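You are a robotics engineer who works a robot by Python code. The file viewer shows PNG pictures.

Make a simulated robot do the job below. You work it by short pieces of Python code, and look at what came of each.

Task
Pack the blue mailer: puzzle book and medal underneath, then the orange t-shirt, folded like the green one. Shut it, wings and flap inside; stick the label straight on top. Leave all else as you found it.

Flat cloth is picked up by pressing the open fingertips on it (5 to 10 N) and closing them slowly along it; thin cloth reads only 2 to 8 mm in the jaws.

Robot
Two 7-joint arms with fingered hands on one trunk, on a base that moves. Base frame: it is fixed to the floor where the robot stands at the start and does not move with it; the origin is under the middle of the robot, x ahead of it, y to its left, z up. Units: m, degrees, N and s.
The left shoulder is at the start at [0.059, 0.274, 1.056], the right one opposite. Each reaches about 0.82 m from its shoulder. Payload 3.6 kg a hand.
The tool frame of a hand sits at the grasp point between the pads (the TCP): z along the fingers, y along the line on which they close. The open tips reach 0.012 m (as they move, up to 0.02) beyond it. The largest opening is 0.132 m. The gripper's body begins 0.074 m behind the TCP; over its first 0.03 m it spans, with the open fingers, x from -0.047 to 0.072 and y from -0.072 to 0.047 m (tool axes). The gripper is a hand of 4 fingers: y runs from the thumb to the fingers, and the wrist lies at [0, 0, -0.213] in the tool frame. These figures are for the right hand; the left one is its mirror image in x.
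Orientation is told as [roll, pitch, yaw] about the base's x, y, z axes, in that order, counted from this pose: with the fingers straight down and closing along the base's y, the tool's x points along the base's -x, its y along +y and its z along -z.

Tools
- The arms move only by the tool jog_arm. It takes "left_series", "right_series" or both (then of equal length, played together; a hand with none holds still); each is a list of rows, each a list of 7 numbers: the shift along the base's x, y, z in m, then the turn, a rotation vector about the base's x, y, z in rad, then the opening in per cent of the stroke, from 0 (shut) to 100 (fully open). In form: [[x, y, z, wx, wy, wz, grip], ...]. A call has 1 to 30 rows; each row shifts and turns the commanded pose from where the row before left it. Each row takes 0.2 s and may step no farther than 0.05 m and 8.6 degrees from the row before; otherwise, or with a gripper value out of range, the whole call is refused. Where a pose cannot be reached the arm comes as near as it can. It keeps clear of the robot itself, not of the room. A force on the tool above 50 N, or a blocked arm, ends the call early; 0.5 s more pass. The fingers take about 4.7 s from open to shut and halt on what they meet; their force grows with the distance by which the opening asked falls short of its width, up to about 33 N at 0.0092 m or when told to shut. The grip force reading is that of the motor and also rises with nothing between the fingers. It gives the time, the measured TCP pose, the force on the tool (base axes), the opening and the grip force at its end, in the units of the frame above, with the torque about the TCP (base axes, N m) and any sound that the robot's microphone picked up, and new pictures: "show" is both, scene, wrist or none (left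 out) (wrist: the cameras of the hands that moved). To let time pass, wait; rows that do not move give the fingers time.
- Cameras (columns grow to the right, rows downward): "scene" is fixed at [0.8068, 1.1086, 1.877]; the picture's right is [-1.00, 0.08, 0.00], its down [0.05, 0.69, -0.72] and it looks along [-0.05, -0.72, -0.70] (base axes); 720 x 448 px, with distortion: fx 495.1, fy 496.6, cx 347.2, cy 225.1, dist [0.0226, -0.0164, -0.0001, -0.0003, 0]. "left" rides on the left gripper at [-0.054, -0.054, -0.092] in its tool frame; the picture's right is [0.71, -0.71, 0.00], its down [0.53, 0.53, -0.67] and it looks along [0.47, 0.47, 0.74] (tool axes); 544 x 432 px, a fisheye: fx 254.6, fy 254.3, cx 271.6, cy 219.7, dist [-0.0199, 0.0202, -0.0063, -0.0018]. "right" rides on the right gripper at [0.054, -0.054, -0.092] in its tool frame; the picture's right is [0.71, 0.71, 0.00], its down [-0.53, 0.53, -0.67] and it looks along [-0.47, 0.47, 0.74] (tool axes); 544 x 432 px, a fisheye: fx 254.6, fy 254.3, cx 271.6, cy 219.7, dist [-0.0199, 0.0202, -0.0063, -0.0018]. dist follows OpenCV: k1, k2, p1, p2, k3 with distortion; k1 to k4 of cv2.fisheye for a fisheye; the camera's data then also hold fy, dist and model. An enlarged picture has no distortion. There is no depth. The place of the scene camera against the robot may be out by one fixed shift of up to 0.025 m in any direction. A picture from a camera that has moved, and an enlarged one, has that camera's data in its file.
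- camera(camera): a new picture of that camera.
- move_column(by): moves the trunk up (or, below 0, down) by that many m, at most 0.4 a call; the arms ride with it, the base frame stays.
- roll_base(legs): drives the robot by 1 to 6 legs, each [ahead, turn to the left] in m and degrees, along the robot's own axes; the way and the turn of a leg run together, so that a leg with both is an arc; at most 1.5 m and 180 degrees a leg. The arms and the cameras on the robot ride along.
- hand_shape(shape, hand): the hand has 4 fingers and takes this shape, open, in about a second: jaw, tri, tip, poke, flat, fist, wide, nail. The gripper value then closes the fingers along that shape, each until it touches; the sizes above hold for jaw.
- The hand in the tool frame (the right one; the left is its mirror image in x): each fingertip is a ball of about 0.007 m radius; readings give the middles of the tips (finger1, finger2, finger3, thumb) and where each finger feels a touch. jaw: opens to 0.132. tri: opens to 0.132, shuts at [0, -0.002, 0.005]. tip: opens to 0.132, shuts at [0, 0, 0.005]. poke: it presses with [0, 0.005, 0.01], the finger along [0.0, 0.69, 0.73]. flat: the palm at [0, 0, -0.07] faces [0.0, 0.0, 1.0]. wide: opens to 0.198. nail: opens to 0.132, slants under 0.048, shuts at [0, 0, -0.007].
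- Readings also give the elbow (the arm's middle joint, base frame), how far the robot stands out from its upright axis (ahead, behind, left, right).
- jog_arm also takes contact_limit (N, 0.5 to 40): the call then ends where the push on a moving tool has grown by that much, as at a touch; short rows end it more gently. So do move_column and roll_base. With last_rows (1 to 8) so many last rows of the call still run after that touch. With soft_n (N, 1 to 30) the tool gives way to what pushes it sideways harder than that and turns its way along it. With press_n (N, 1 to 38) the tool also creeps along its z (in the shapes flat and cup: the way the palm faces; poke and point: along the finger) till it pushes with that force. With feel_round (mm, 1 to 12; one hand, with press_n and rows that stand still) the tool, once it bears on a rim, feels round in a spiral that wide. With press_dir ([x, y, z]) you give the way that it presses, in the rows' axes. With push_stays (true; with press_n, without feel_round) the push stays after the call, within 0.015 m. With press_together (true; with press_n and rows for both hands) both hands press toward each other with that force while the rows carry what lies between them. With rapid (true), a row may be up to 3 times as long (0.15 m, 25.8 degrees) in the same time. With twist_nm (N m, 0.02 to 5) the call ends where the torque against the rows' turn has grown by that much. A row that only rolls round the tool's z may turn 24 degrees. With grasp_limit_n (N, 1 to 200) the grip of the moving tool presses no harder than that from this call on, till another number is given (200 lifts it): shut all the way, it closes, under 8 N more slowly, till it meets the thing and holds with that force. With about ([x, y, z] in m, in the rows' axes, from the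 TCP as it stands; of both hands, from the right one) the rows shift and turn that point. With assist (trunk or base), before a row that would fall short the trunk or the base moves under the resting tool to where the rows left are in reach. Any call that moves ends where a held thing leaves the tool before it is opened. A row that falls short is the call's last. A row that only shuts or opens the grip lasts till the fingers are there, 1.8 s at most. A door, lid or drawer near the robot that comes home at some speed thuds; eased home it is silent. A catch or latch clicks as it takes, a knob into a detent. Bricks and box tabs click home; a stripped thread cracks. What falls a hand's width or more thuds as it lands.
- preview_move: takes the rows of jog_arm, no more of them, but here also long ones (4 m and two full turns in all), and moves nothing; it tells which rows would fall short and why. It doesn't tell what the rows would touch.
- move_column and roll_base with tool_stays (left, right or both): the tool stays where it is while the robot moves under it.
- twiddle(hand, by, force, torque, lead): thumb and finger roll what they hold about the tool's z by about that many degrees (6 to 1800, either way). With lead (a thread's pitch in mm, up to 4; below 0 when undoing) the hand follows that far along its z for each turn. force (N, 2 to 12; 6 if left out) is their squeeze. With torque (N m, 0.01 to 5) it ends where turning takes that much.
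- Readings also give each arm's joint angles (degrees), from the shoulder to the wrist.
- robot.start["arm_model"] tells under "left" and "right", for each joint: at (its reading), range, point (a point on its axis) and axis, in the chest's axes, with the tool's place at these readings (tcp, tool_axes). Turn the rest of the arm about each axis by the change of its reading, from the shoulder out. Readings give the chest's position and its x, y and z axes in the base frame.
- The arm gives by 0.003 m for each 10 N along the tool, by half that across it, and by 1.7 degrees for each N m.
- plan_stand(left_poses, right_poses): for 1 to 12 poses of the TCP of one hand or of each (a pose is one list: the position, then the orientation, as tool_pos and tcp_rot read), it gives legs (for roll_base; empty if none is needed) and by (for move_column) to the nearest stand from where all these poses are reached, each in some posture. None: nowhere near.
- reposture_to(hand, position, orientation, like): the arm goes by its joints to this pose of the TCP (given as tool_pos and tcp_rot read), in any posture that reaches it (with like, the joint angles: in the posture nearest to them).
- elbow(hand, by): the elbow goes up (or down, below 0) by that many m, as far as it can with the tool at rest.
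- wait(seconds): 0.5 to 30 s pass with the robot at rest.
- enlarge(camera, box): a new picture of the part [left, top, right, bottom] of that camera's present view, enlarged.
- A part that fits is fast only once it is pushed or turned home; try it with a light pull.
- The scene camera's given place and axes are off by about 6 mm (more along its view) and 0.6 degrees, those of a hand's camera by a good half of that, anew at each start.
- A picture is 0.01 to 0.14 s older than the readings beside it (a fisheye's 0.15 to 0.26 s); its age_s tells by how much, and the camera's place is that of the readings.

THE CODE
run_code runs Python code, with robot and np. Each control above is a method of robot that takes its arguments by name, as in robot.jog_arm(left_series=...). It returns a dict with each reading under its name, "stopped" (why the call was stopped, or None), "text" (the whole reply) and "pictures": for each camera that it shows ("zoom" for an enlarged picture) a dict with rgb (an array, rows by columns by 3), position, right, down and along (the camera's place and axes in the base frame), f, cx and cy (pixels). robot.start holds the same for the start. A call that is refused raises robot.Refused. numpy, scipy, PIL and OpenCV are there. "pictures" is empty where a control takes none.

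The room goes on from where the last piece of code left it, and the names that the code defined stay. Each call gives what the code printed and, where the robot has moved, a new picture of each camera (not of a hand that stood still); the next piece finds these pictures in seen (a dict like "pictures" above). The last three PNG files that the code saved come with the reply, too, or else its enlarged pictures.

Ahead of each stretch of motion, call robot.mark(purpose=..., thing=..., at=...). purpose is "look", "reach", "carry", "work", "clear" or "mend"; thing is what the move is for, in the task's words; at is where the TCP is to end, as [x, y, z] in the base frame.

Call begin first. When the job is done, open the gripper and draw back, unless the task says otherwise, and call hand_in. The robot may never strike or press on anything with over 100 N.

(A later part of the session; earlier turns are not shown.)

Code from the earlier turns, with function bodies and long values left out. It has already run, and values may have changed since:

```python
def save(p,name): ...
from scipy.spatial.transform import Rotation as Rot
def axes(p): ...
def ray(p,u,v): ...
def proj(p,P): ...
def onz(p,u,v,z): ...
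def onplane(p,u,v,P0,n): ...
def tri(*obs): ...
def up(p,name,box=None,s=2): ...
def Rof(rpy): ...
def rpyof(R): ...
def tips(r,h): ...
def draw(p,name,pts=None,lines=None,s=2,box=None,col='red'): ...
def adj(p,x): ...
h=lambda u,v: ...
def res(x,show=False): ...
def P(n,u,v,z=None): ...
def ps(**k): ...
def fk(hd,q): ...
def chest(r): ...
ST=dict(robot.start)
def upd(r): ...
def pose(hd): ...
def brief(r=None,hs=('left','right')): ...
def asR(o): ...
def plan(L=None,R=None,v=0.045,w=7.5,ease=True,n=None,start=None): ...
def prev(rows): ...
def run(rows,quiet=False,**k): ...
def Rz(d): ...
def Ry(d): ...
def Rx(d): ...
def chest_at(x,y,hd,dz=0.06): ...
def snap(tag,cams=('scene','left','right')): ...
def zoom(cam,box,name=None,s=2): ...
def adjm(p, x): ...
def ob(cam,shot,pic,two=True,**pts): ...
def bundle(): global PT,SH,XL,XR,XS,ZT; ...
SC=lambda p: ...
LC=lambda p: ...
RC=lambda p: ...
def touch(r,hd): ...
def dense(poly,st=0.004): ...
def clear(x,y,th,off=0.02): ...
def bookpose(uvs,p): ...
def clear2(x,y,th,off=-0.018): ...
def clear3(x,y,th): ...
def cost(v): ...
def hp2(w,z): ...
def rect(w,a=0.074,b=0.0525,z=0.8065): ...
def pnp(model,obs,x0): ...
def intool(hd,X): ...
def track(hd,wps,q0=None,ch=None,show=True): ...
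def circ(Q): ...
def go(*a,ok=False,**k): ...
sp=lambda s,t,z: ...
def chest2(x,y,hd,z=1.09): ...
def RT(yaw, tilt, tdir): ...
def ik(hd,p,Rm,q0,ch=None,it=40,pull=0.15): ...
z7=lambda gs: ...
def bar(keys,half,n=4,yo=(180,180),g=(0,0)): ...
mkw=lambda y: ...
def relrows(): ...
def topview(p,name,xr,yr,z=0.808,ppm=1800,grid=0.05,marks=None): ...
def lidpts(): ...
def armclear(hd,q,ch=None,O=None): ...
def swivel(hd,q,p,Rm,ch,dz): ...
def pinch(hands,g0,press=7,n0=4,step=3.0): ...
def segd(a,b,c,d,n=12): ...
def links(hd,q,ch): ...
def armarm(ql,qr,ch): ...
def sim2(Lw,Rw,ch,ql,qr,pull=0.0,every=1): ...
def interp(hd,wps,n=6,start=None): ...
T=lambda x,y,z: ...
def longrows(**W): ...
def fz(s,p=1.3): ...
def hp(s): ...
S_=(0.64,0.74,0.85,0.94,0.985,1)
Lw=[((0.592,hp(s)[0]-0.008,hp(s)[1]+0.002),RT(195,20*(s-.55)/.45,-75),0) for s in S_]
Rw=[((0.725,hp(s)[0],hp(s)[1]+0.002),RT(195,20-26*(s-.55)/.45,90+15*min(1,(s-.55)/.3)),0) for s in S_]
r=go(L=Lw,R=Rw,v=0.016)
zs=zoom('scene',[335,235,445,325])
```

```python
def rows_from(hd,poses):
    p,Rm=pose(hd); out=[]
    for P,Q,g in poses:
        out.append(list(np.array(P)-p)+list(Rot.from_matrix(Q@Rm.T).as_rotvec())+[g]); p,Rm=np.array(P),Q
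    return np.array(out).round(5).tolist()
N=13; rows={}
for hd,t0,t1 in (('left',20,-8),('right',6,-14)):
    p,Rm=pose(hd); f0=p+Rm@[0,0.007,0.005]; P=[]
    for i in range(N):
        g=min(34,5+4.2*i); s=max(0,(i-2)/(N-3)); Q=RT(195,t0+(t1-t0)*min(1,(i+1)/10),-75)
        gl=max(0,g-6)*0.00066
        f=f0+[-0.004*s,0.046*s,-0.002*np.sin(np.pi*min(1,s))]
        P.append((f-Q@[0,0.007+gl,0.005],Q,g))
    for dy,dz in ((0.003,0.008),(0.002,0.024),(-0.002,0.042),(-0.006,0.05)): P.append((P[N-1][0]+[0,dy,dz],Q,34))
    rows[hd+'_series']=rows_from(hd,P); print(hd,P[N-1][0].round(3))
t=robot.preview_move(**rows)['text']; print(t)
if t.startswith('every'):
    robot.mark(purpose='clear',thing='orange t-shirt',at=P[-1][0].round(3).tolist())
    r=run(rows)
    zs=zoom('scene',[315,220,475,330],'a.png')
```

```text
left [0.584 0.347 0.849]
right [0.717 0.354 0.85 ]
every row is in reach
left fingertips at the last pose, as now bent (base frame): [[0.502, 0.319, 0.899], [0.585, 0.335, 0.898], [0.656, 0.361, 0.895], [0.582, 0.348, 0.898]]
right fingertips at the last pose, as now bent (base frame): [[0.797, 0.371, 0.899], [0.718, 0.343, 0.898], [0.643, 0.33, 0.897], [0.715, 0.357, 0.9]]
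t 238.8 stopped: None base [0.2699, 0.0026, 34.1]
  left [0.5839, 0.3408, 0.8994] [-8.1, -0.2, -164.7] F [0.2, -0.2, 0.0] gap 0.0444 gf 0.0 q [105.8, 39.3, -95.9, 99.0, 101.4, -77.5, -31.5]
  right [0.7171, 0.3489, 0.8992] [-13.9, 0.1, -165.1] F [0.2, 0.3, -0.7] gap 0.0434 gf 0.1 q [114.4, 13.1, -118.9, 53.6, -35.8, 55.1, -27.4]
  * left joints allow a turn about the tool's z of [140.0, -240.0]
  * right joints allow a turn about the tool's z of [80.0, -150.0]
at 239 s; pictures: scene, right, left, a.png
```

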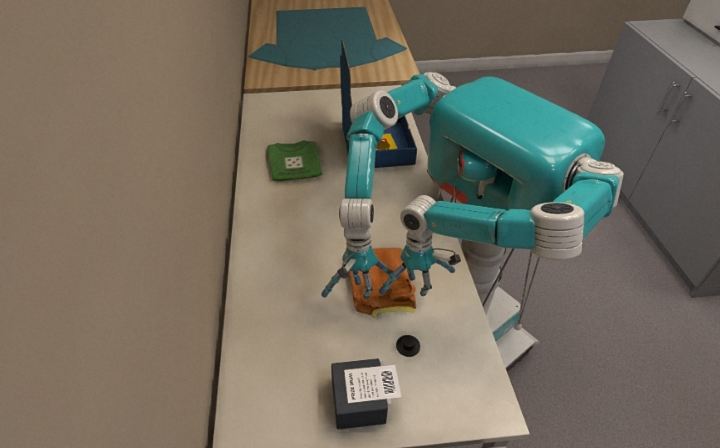

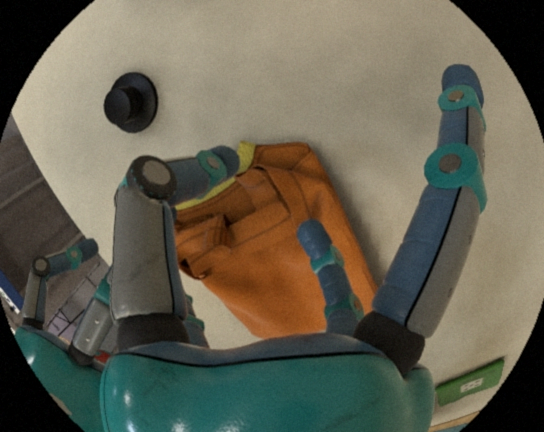

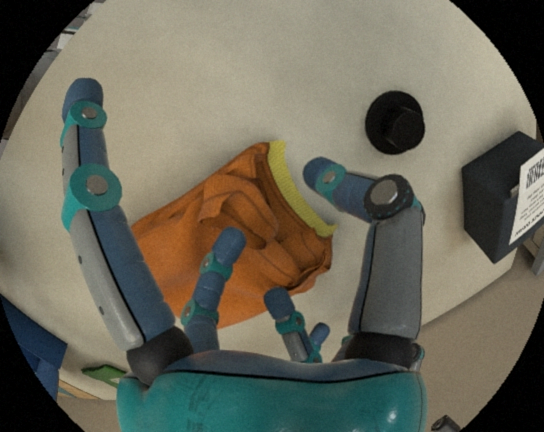

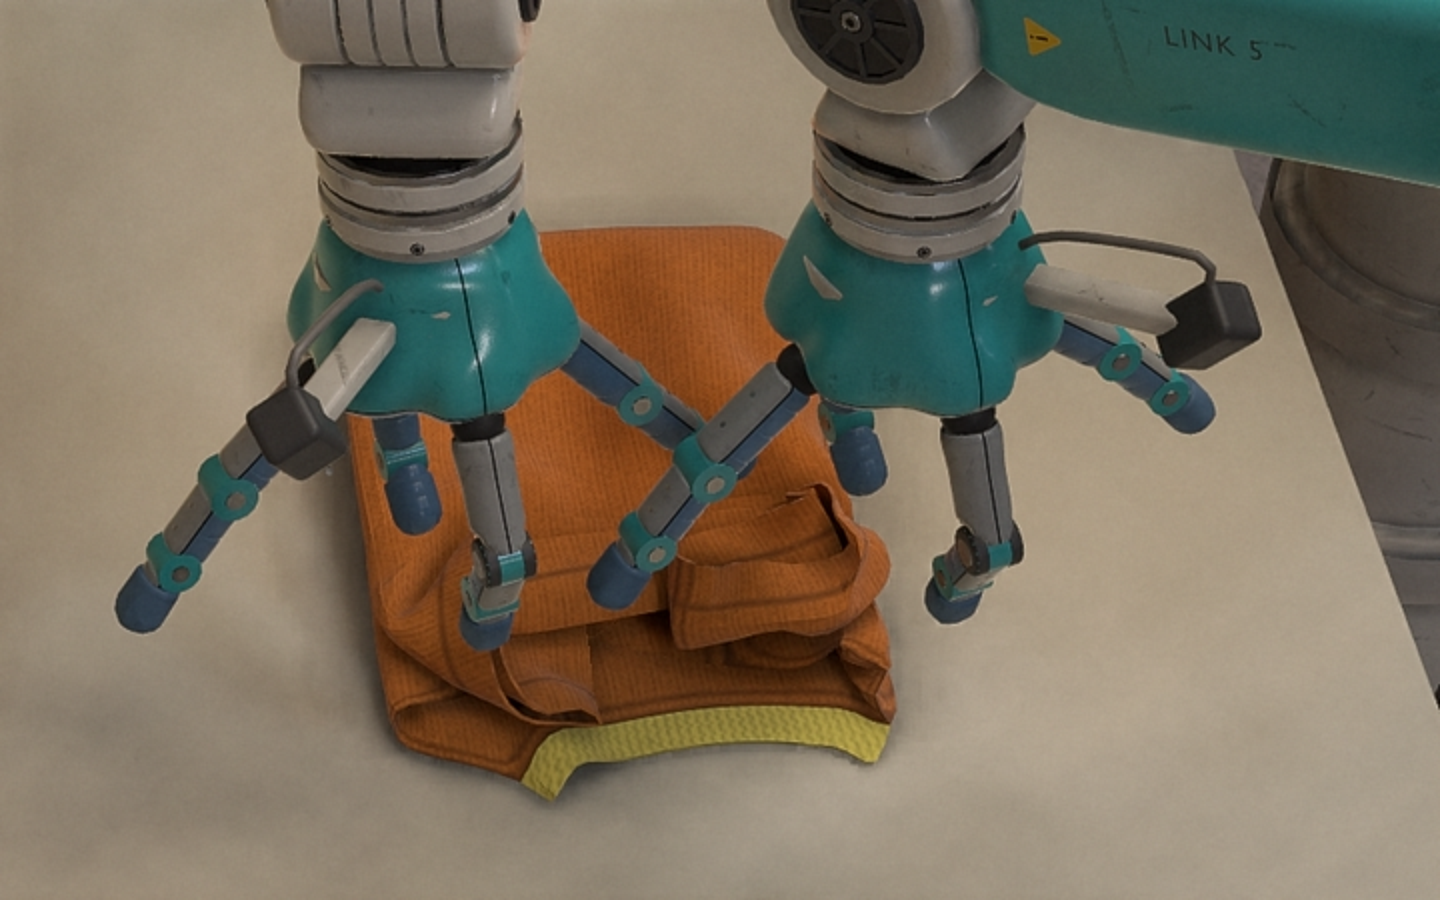

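```python
zr=zoom('right',[150,110,370,310],'a.png'); zl=zoom('left',[150,120,360,320],'b.png')
zs=zoom('scene',[345,265,425,320],'c.png')
```

```text
at 239 s; pictures: a.png, b.png, c.png
```

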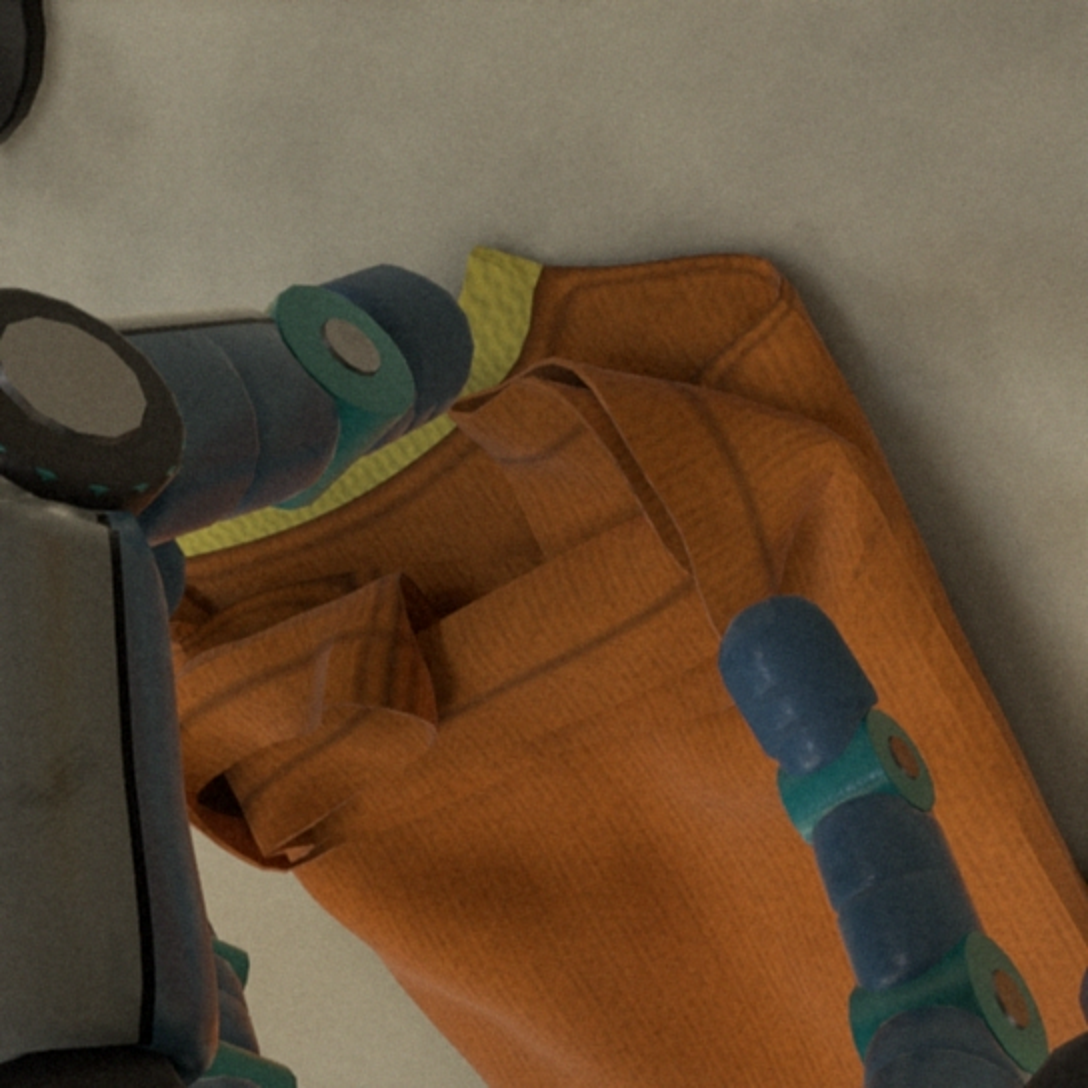

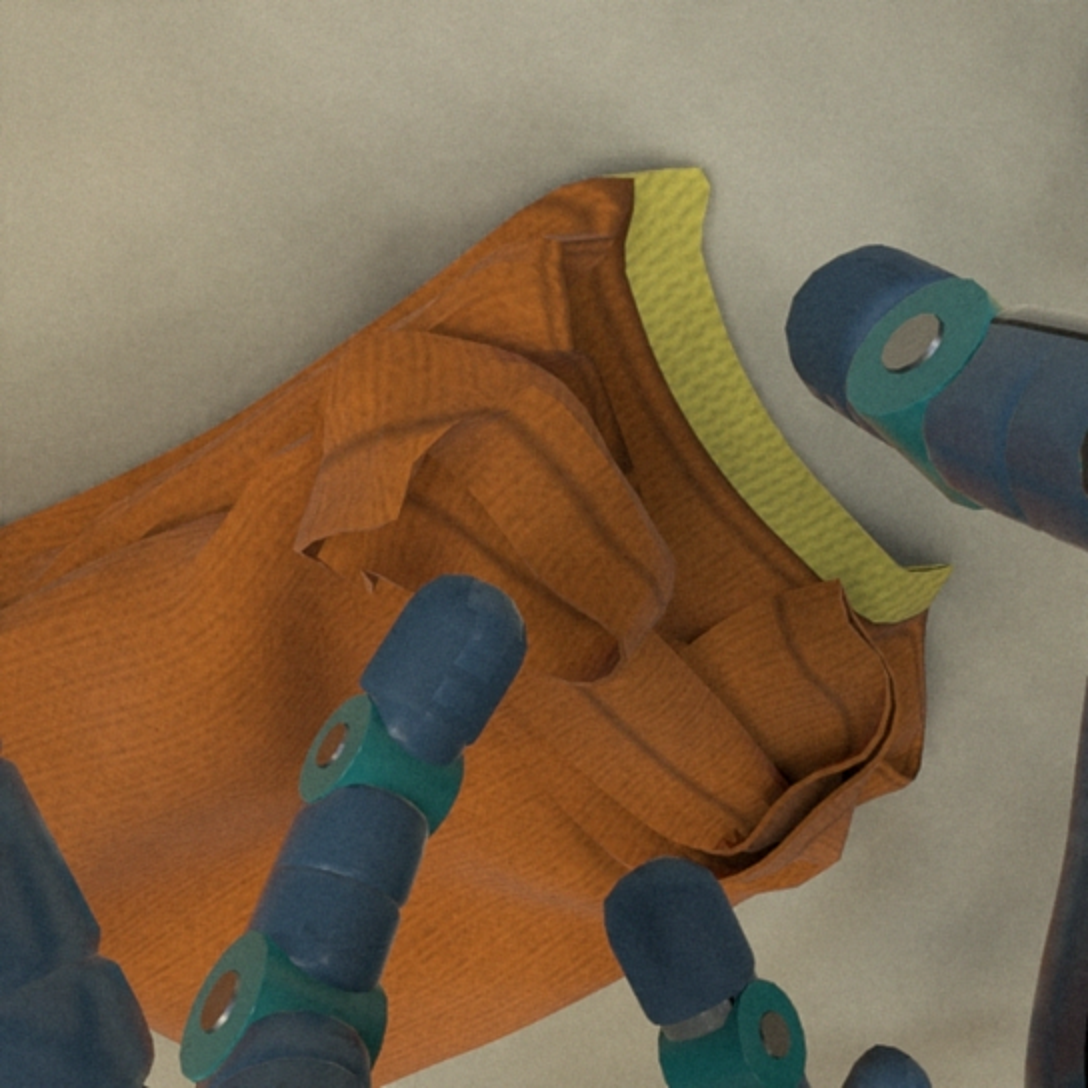

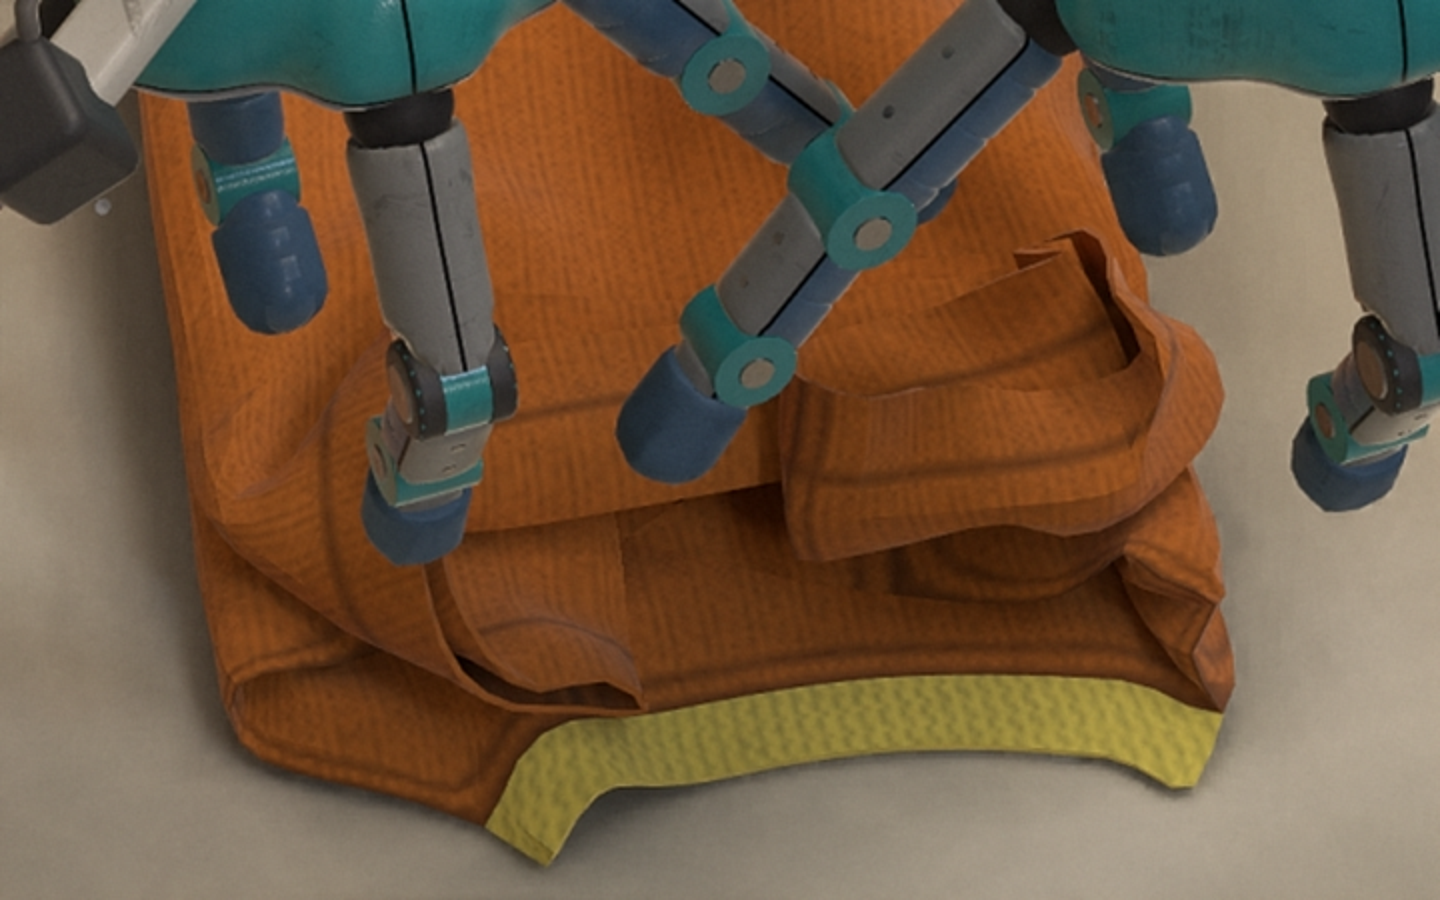

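```python
robot.mark(purpose='reach',thing='orange t-shirt',at=[0.66,0.158,0.82])
r=go(L=[((0.55,0.375,0.915),RT(200,0,0),34),((0.46,0.42,0.96),RT(215,10,30),34)],R=[((0.705,0.27,0.90),RT(190,11,95),37),((0.661,0.158,0.878),RT(180,8,90),40)],v=0.03)
zs=zoom('scene',[325,215,445,325],'a.png')
zr=zoom('right',[60,0,400,330],'b.png')
```

```text
rows 9 every row is in reach
left fingertips at the last pose, as now bent (base frame): [[0.381, 0.365, 0.953], [0.477, 0.397, 0.956], [0.535, 0.473, 0.987], [0.444, 0.444, 0.955]]
right fingertips at the last pose, as now bent (base frame): [[0.757, 0.157, 0.889], [0.661, 0.13, 0.87], [0.569, 0.157, 0.885], [0.661, 0.188, 0.877]]
t 241.0 stopped: None base [0.2699, 0.0026, 34.1]
  left [0.4595, 0.4195, 0.9598] [1.1, 10.2, -144.9] F [0.0, -0.2, -0.2] gap 0.0444 gf 0.0 q [107.3, 76.9, -93.3, 130.0, 97.2, -72.0, -15.6]
  right [0.6608, 0.1575, 0.8793] [-8.2, 0.0, -179.7] F [0.4, -0.4, -0.8] gap 0.05 gf 0.1 q [135.9, 28.8, -137.5, 112.4, -42.7, 24.4, 4.5]
  * left joints allow a turn about the tool's z of [150.0, -190.0]
  * right joints allow a turn about the tool's z of [190.0, -200.0]
at 241 s; pictures: scene, right, left, a.png, b.png
```

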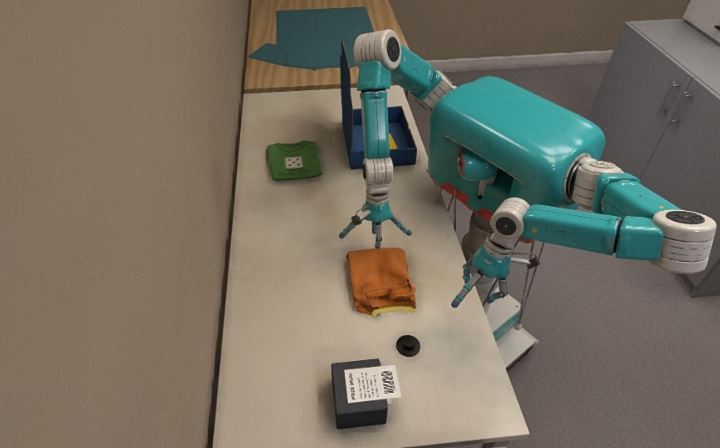

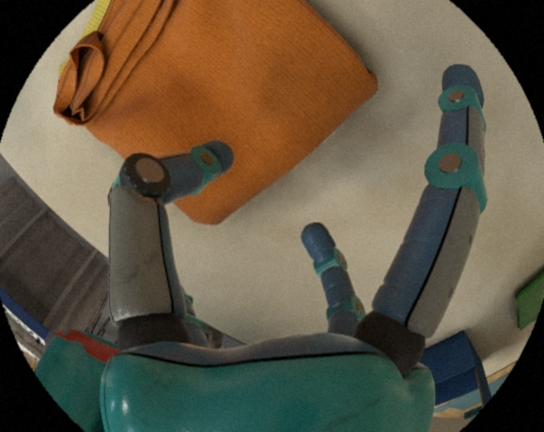

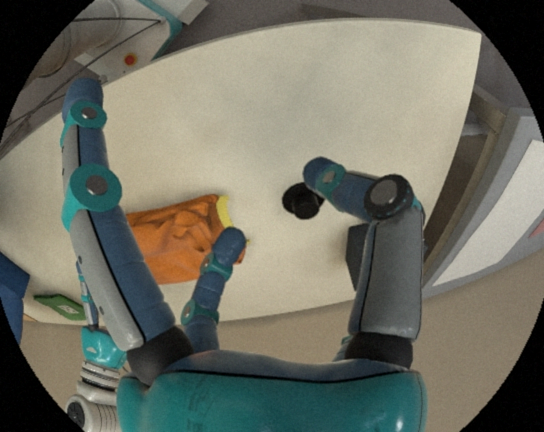

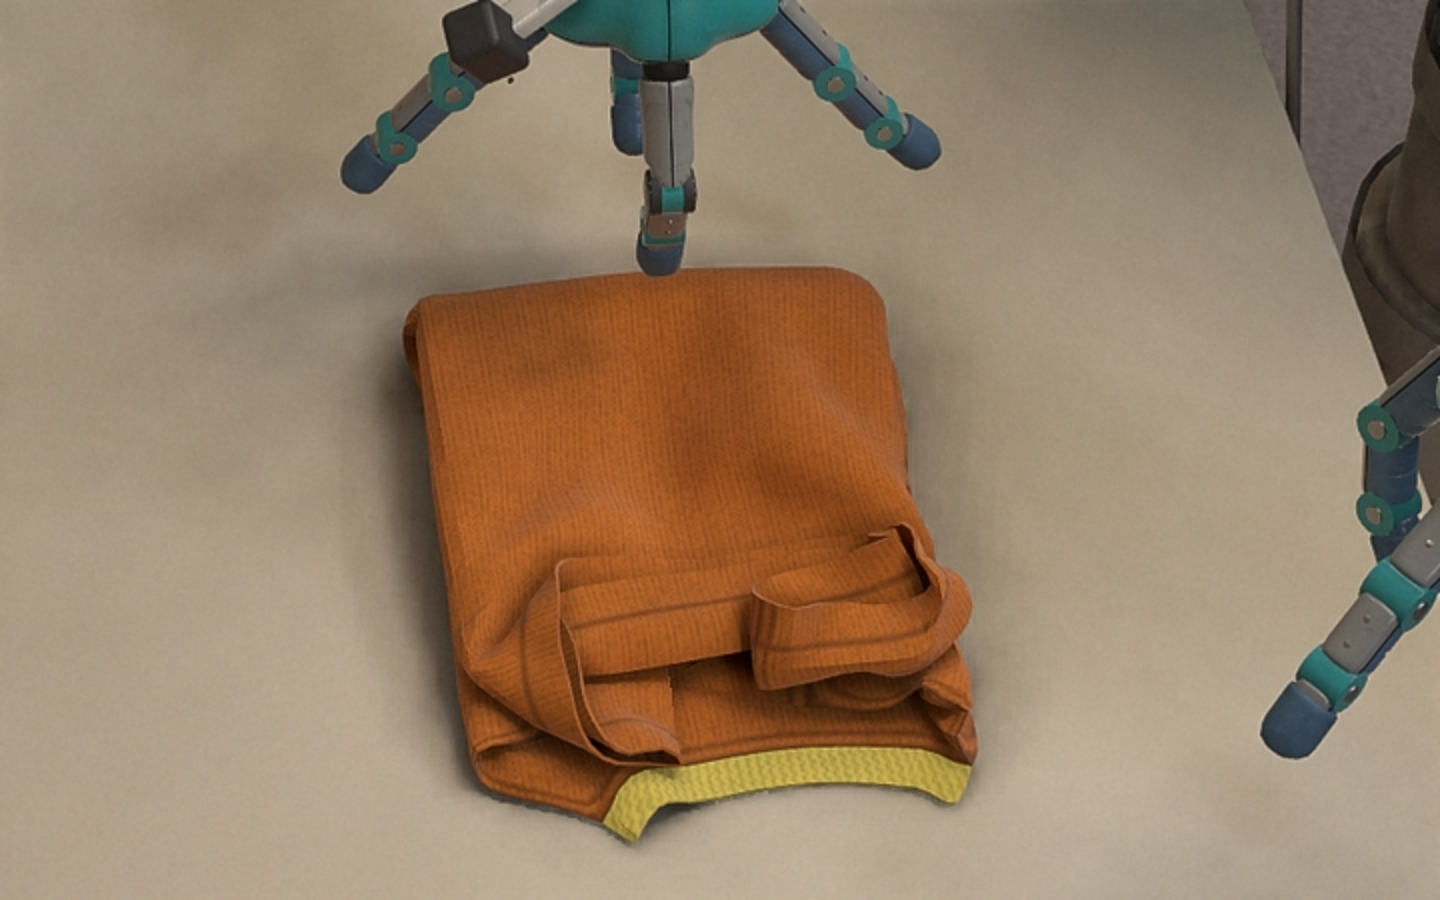

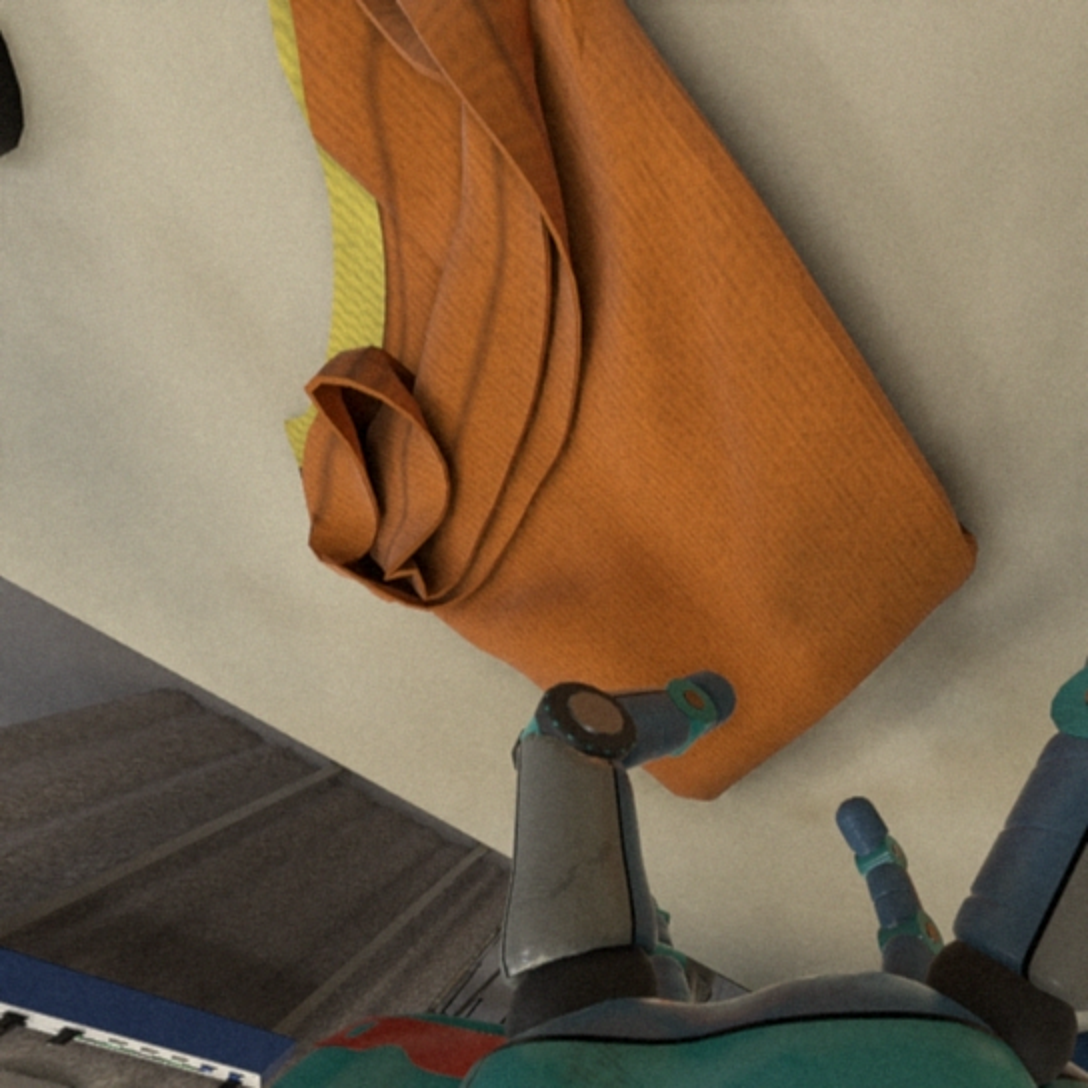

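```python
A=RC(zr);B=SC(zs)
for nm,a,b in [('far crease corner',(975,548),(418,300)),('near flap corner top',(307,385),(757,585)),('near corner',(425,603),(903,525)),('far cuff corner',(578,300),(562,562)),('near crease corner',(712,798),(870,280)),('collar near tip',(287,422),(960,802))]:
    print(nm,tri((A,*h(*a)),(B,*h(*b))))
zl=zoom('left',[120,170,280,310],'a.png')
zs3=zoom('scene',[350,270,425,320],'b.png')
zr2=zoom('right',[30,0,220,150],'c.png')
```

```text
far crease corner (array([0.742 , 0.1635, 0.8361]), [0.0012, 0.0012])
near flap corner top (array([0.644 , 0.3102, 0.8571]), [0.004, 0.004])
near corner (array([0.5956, 0.2827, 0.8456]), [0.0001, 0.0001])
far cuff corner (array([0.7016, 0.279 , 0.8339]), [0.004, 0.004])
near crease corner (array([0.5838, 0.1516, 0.8187]), [0.0013, 0.0013])
collar near tip (array([0.5883, 0.3637, 0.8057]), [0.0008, 0.0008])
at 241 s; pictures: a.png, b.png, c.png
```

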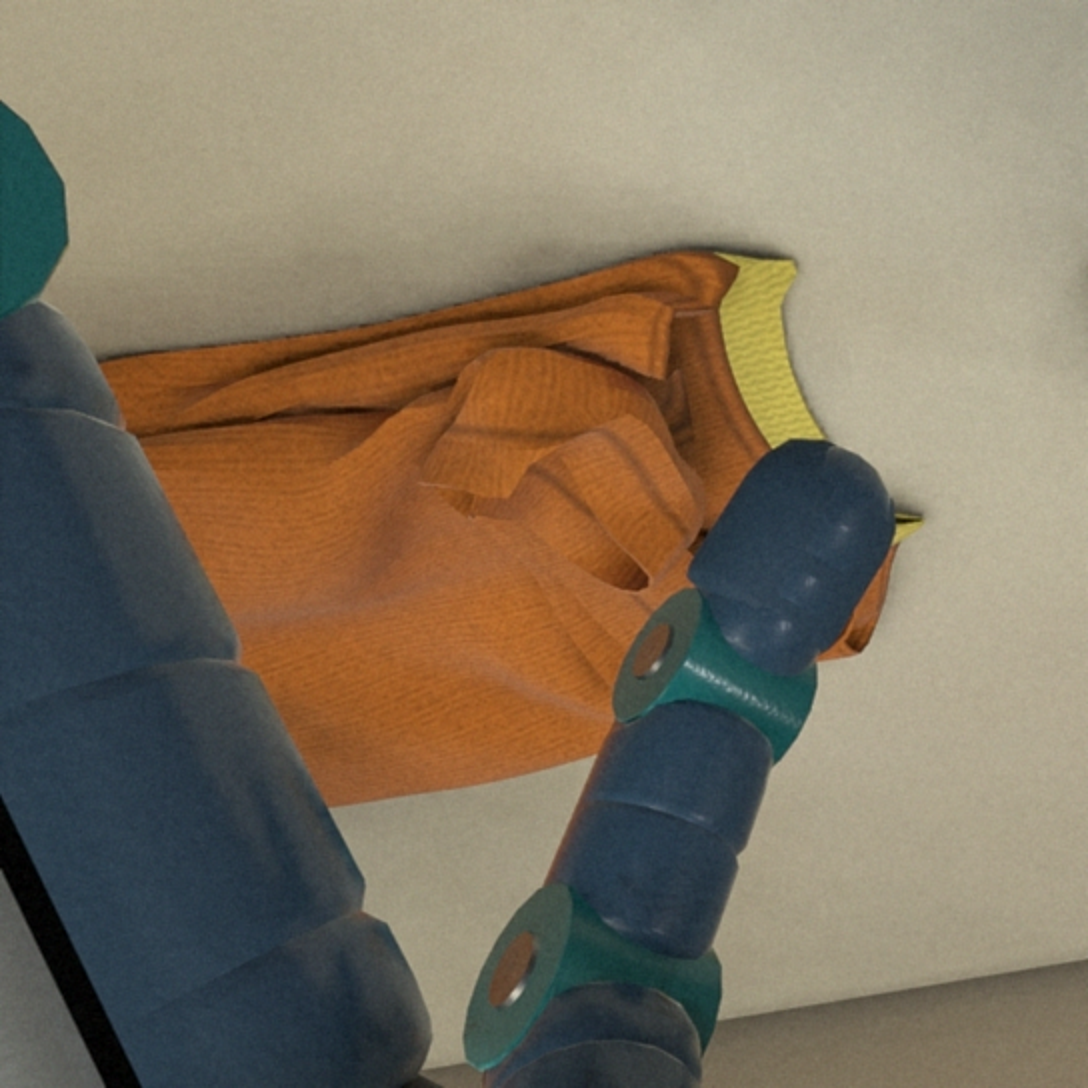

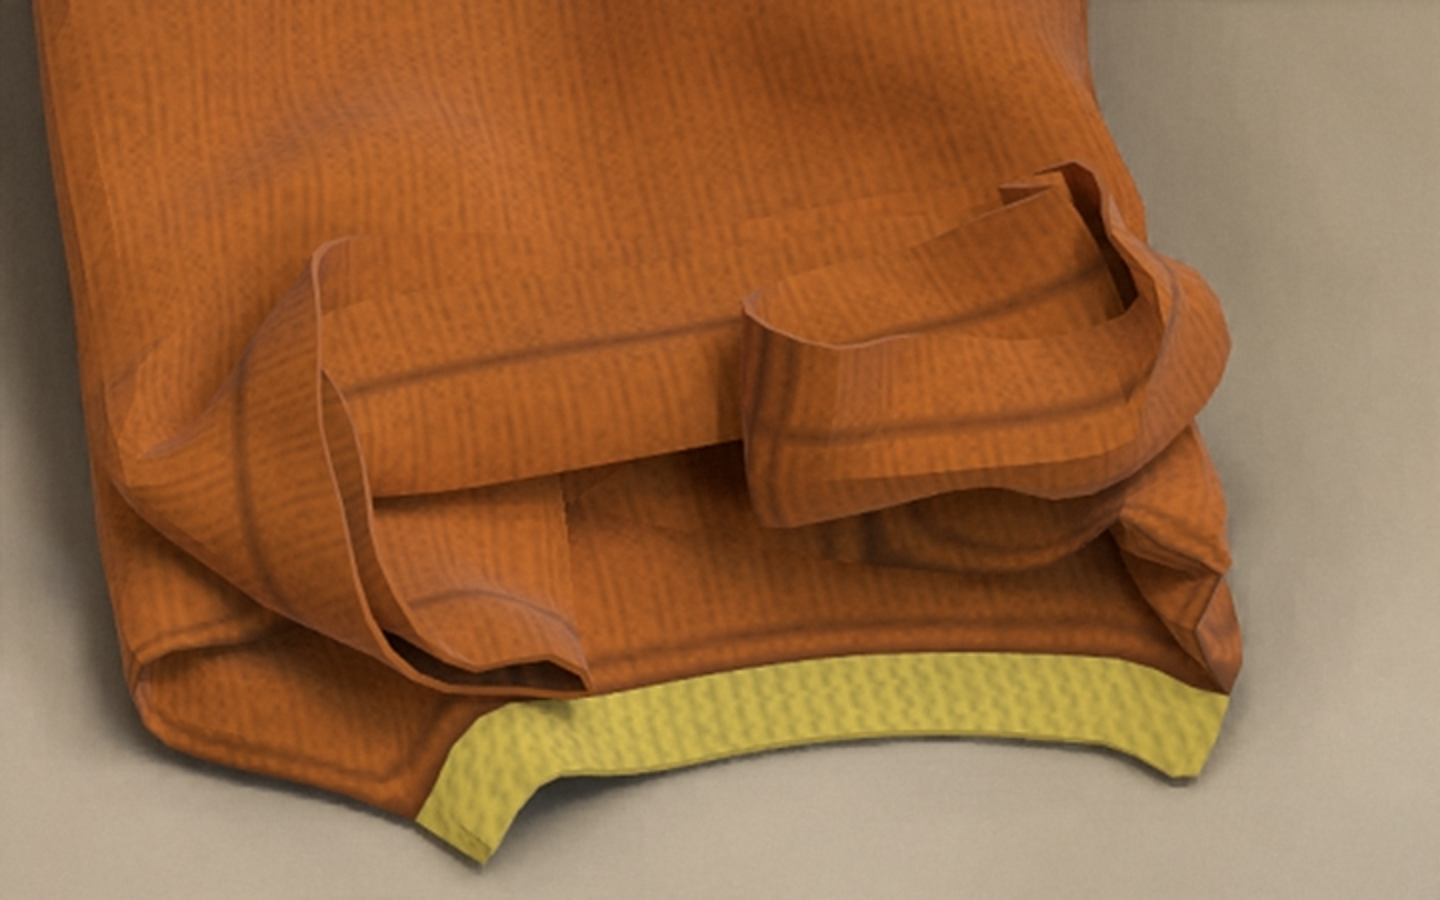

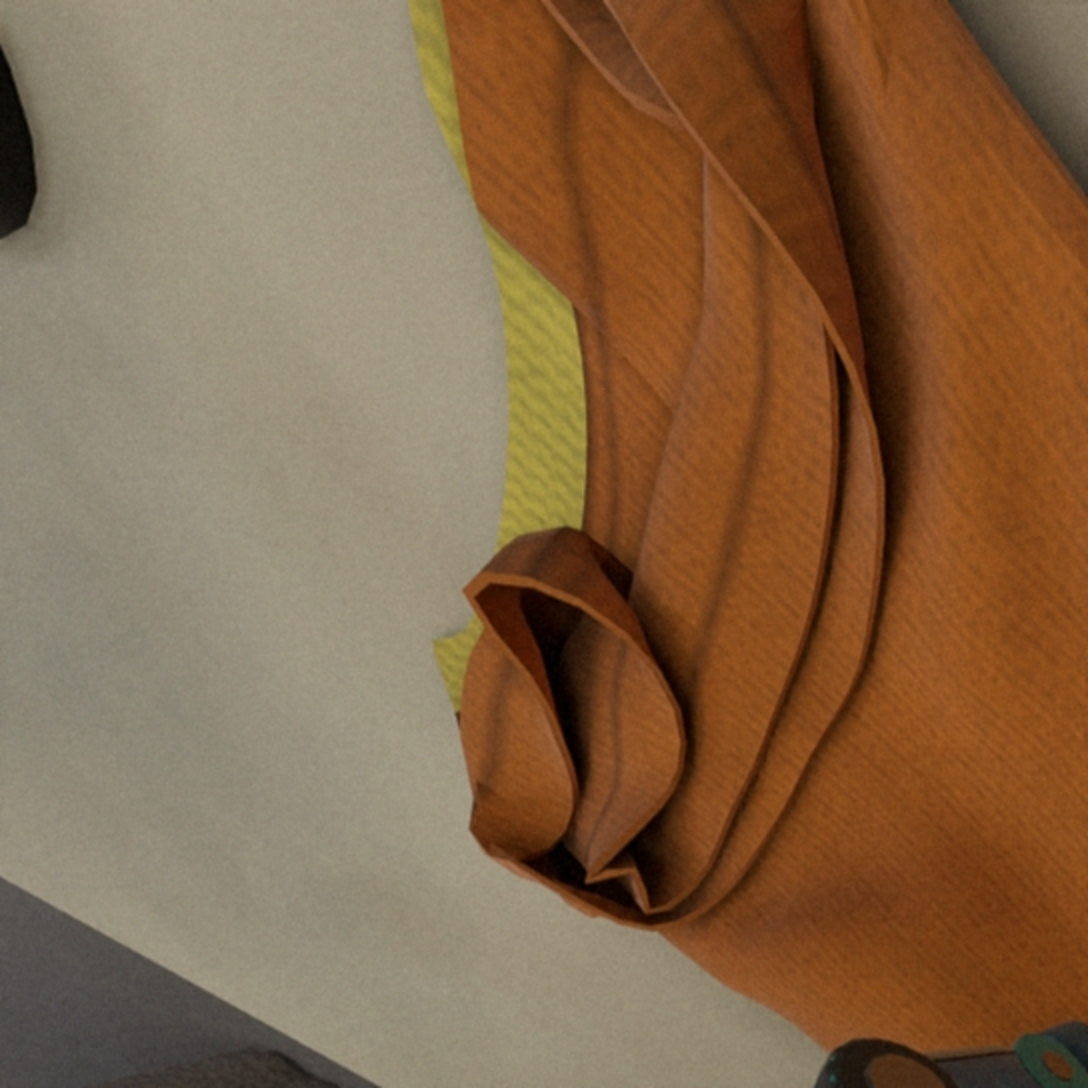

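```python
Rs=RT(180,15,90); off=Rs@[0,0.032,0.005]; print(off)
T=lambda x,y,z:np.array([x,y,z])-off
robot.mark(purpose='mend',thing='orange t-shirt',at=T(0.63,0.352,0.835).round(3).tolist())
r=go(R=[(T(0.636,0.225,0.858),Rs,40),(T(0.631,0.252,0.8355),Rs,40),(T(0.63,0.30,0.834),Rs,40),(T(0.63,0.345,0.831),Rs,40),(T(0.632,0.357,0.848),Rs,40),(T(0.638,0.34,0.885),Rs,40)],v=0.015)
zs3=zoom('scene',[340,240,440,325],'b.png')
zr2=zoom('right',[130,100,400,340],'c.png')
```

```text
[-0.     -0.0296 -0.0131]
rows 21 every row is in reach
right fingertips at the last pose, as now bent (base frame): [[0.734, 0.367, 0.908], [0.638, 0.34, 0.884], [0.546, 0.369, 0.904], [0.638, 0.403, 0.901]]
t 245.4 stopped: None base [0.2699, 0.0026, 34.1]
  right [0.6378, 0.3699, 0.8978] [-15.0, -0.2, 179.7] F [-0.3, -0.1, -0.8] gap 0.05 gf 0.1 q [114.6, 10.8, -107.2, 63.5, -56.7, 52.9, 9.5]
  * right joints allow a turn about the tool's z of [50.0, -180.0]
at 245 s; pictures: scene, right, b.png, c.png
```

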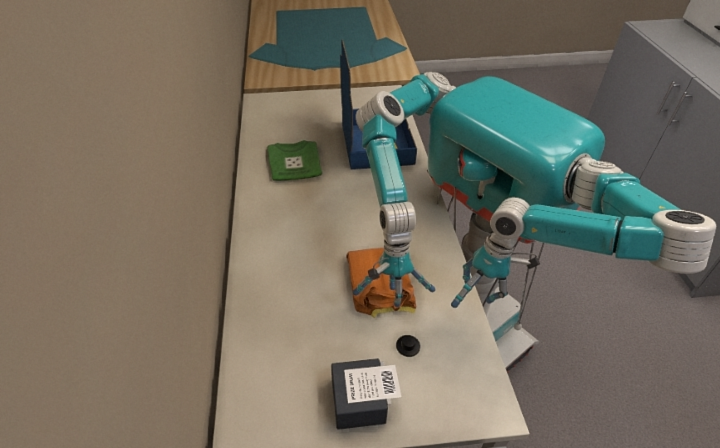

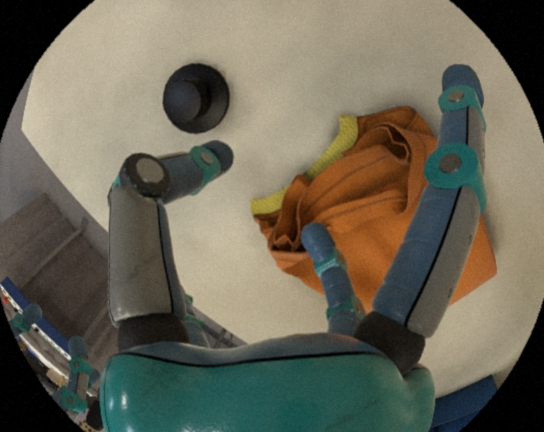

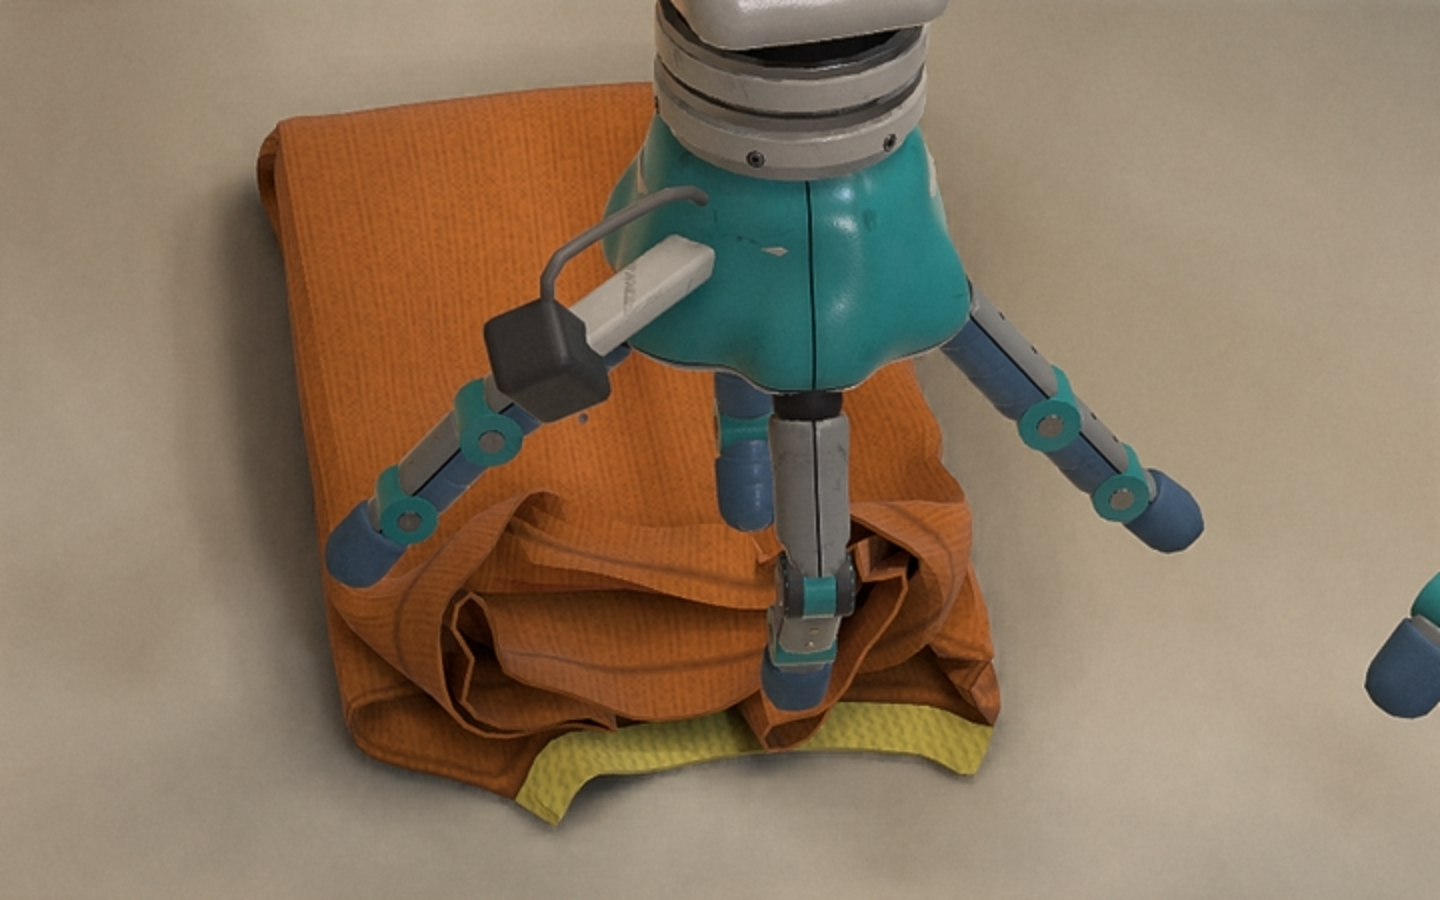

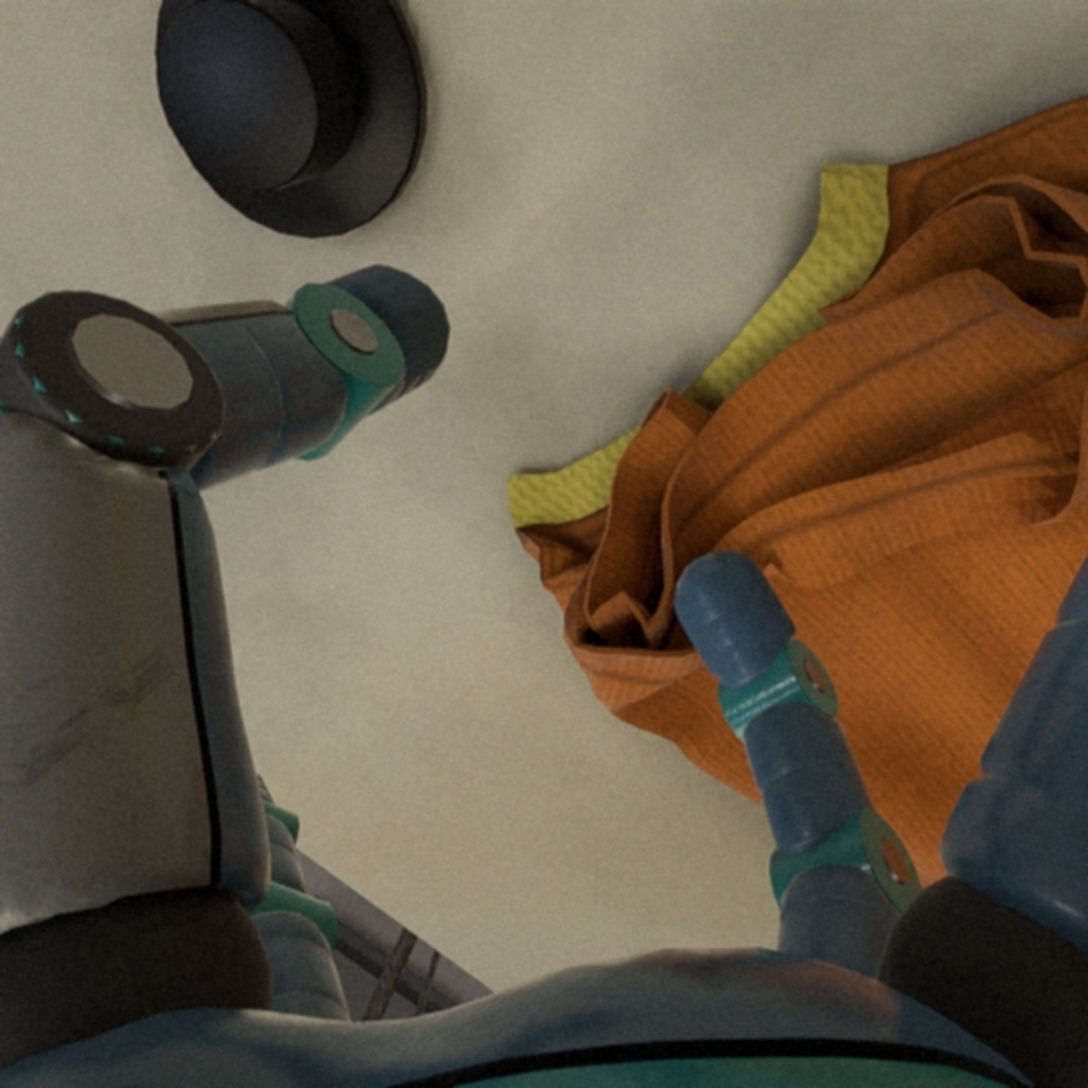

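```python
A=RC(zr2);B=SC(zs3)
for nm,a,b in [('far end of cuff edge',(1035,525),(560,495)),('cuff edge near',(775,568),(760,562)),('back hem corner',(975,272),(503,668)),('near flap tip',(668,393),(768,748))]:
    print(nm,tri((A,*h(*a)),(B,*h(*b))))
for uv in [(620,520),(690,527),(700,605),(690,715)]: print(uv,[onz(B,*h(*uv),z).round(3).tolist() for z in (0.828,0.834)])
zr2=zoom('right',[290,130,440,280],'c.png')
```

```text
far end of cuff edge (array([0.678 , 0.2724, 0.8089]), [0.0014, 0.0014])
cuff edge near (array([0.6347, 0.3173, 0.8383]), [0.0028, 0.0028])
back hem corner (array([0.6995, 0.3382, 0.8257]), [0.0023, 0.0023])
near flap tip (array([0.6363, 0.357 , 0.8151]), [0.0028, 0.0028])
(620, 520) [[0.668, 0.296, 0.828], [0.669, 0.301, 0.834]]
(690, 527) [[0.651, 0.3, 0.828], [0.652, 0.304, 0.834]]
(700, 605) [[0.652, 0.324, 0.828], [0.653, 0.328, 0.834]]
(690, 715) [[0.659, 0.357, 0.828], [0.659, 0.361, 0.834]]
at 245 s; pictures: c.png
```

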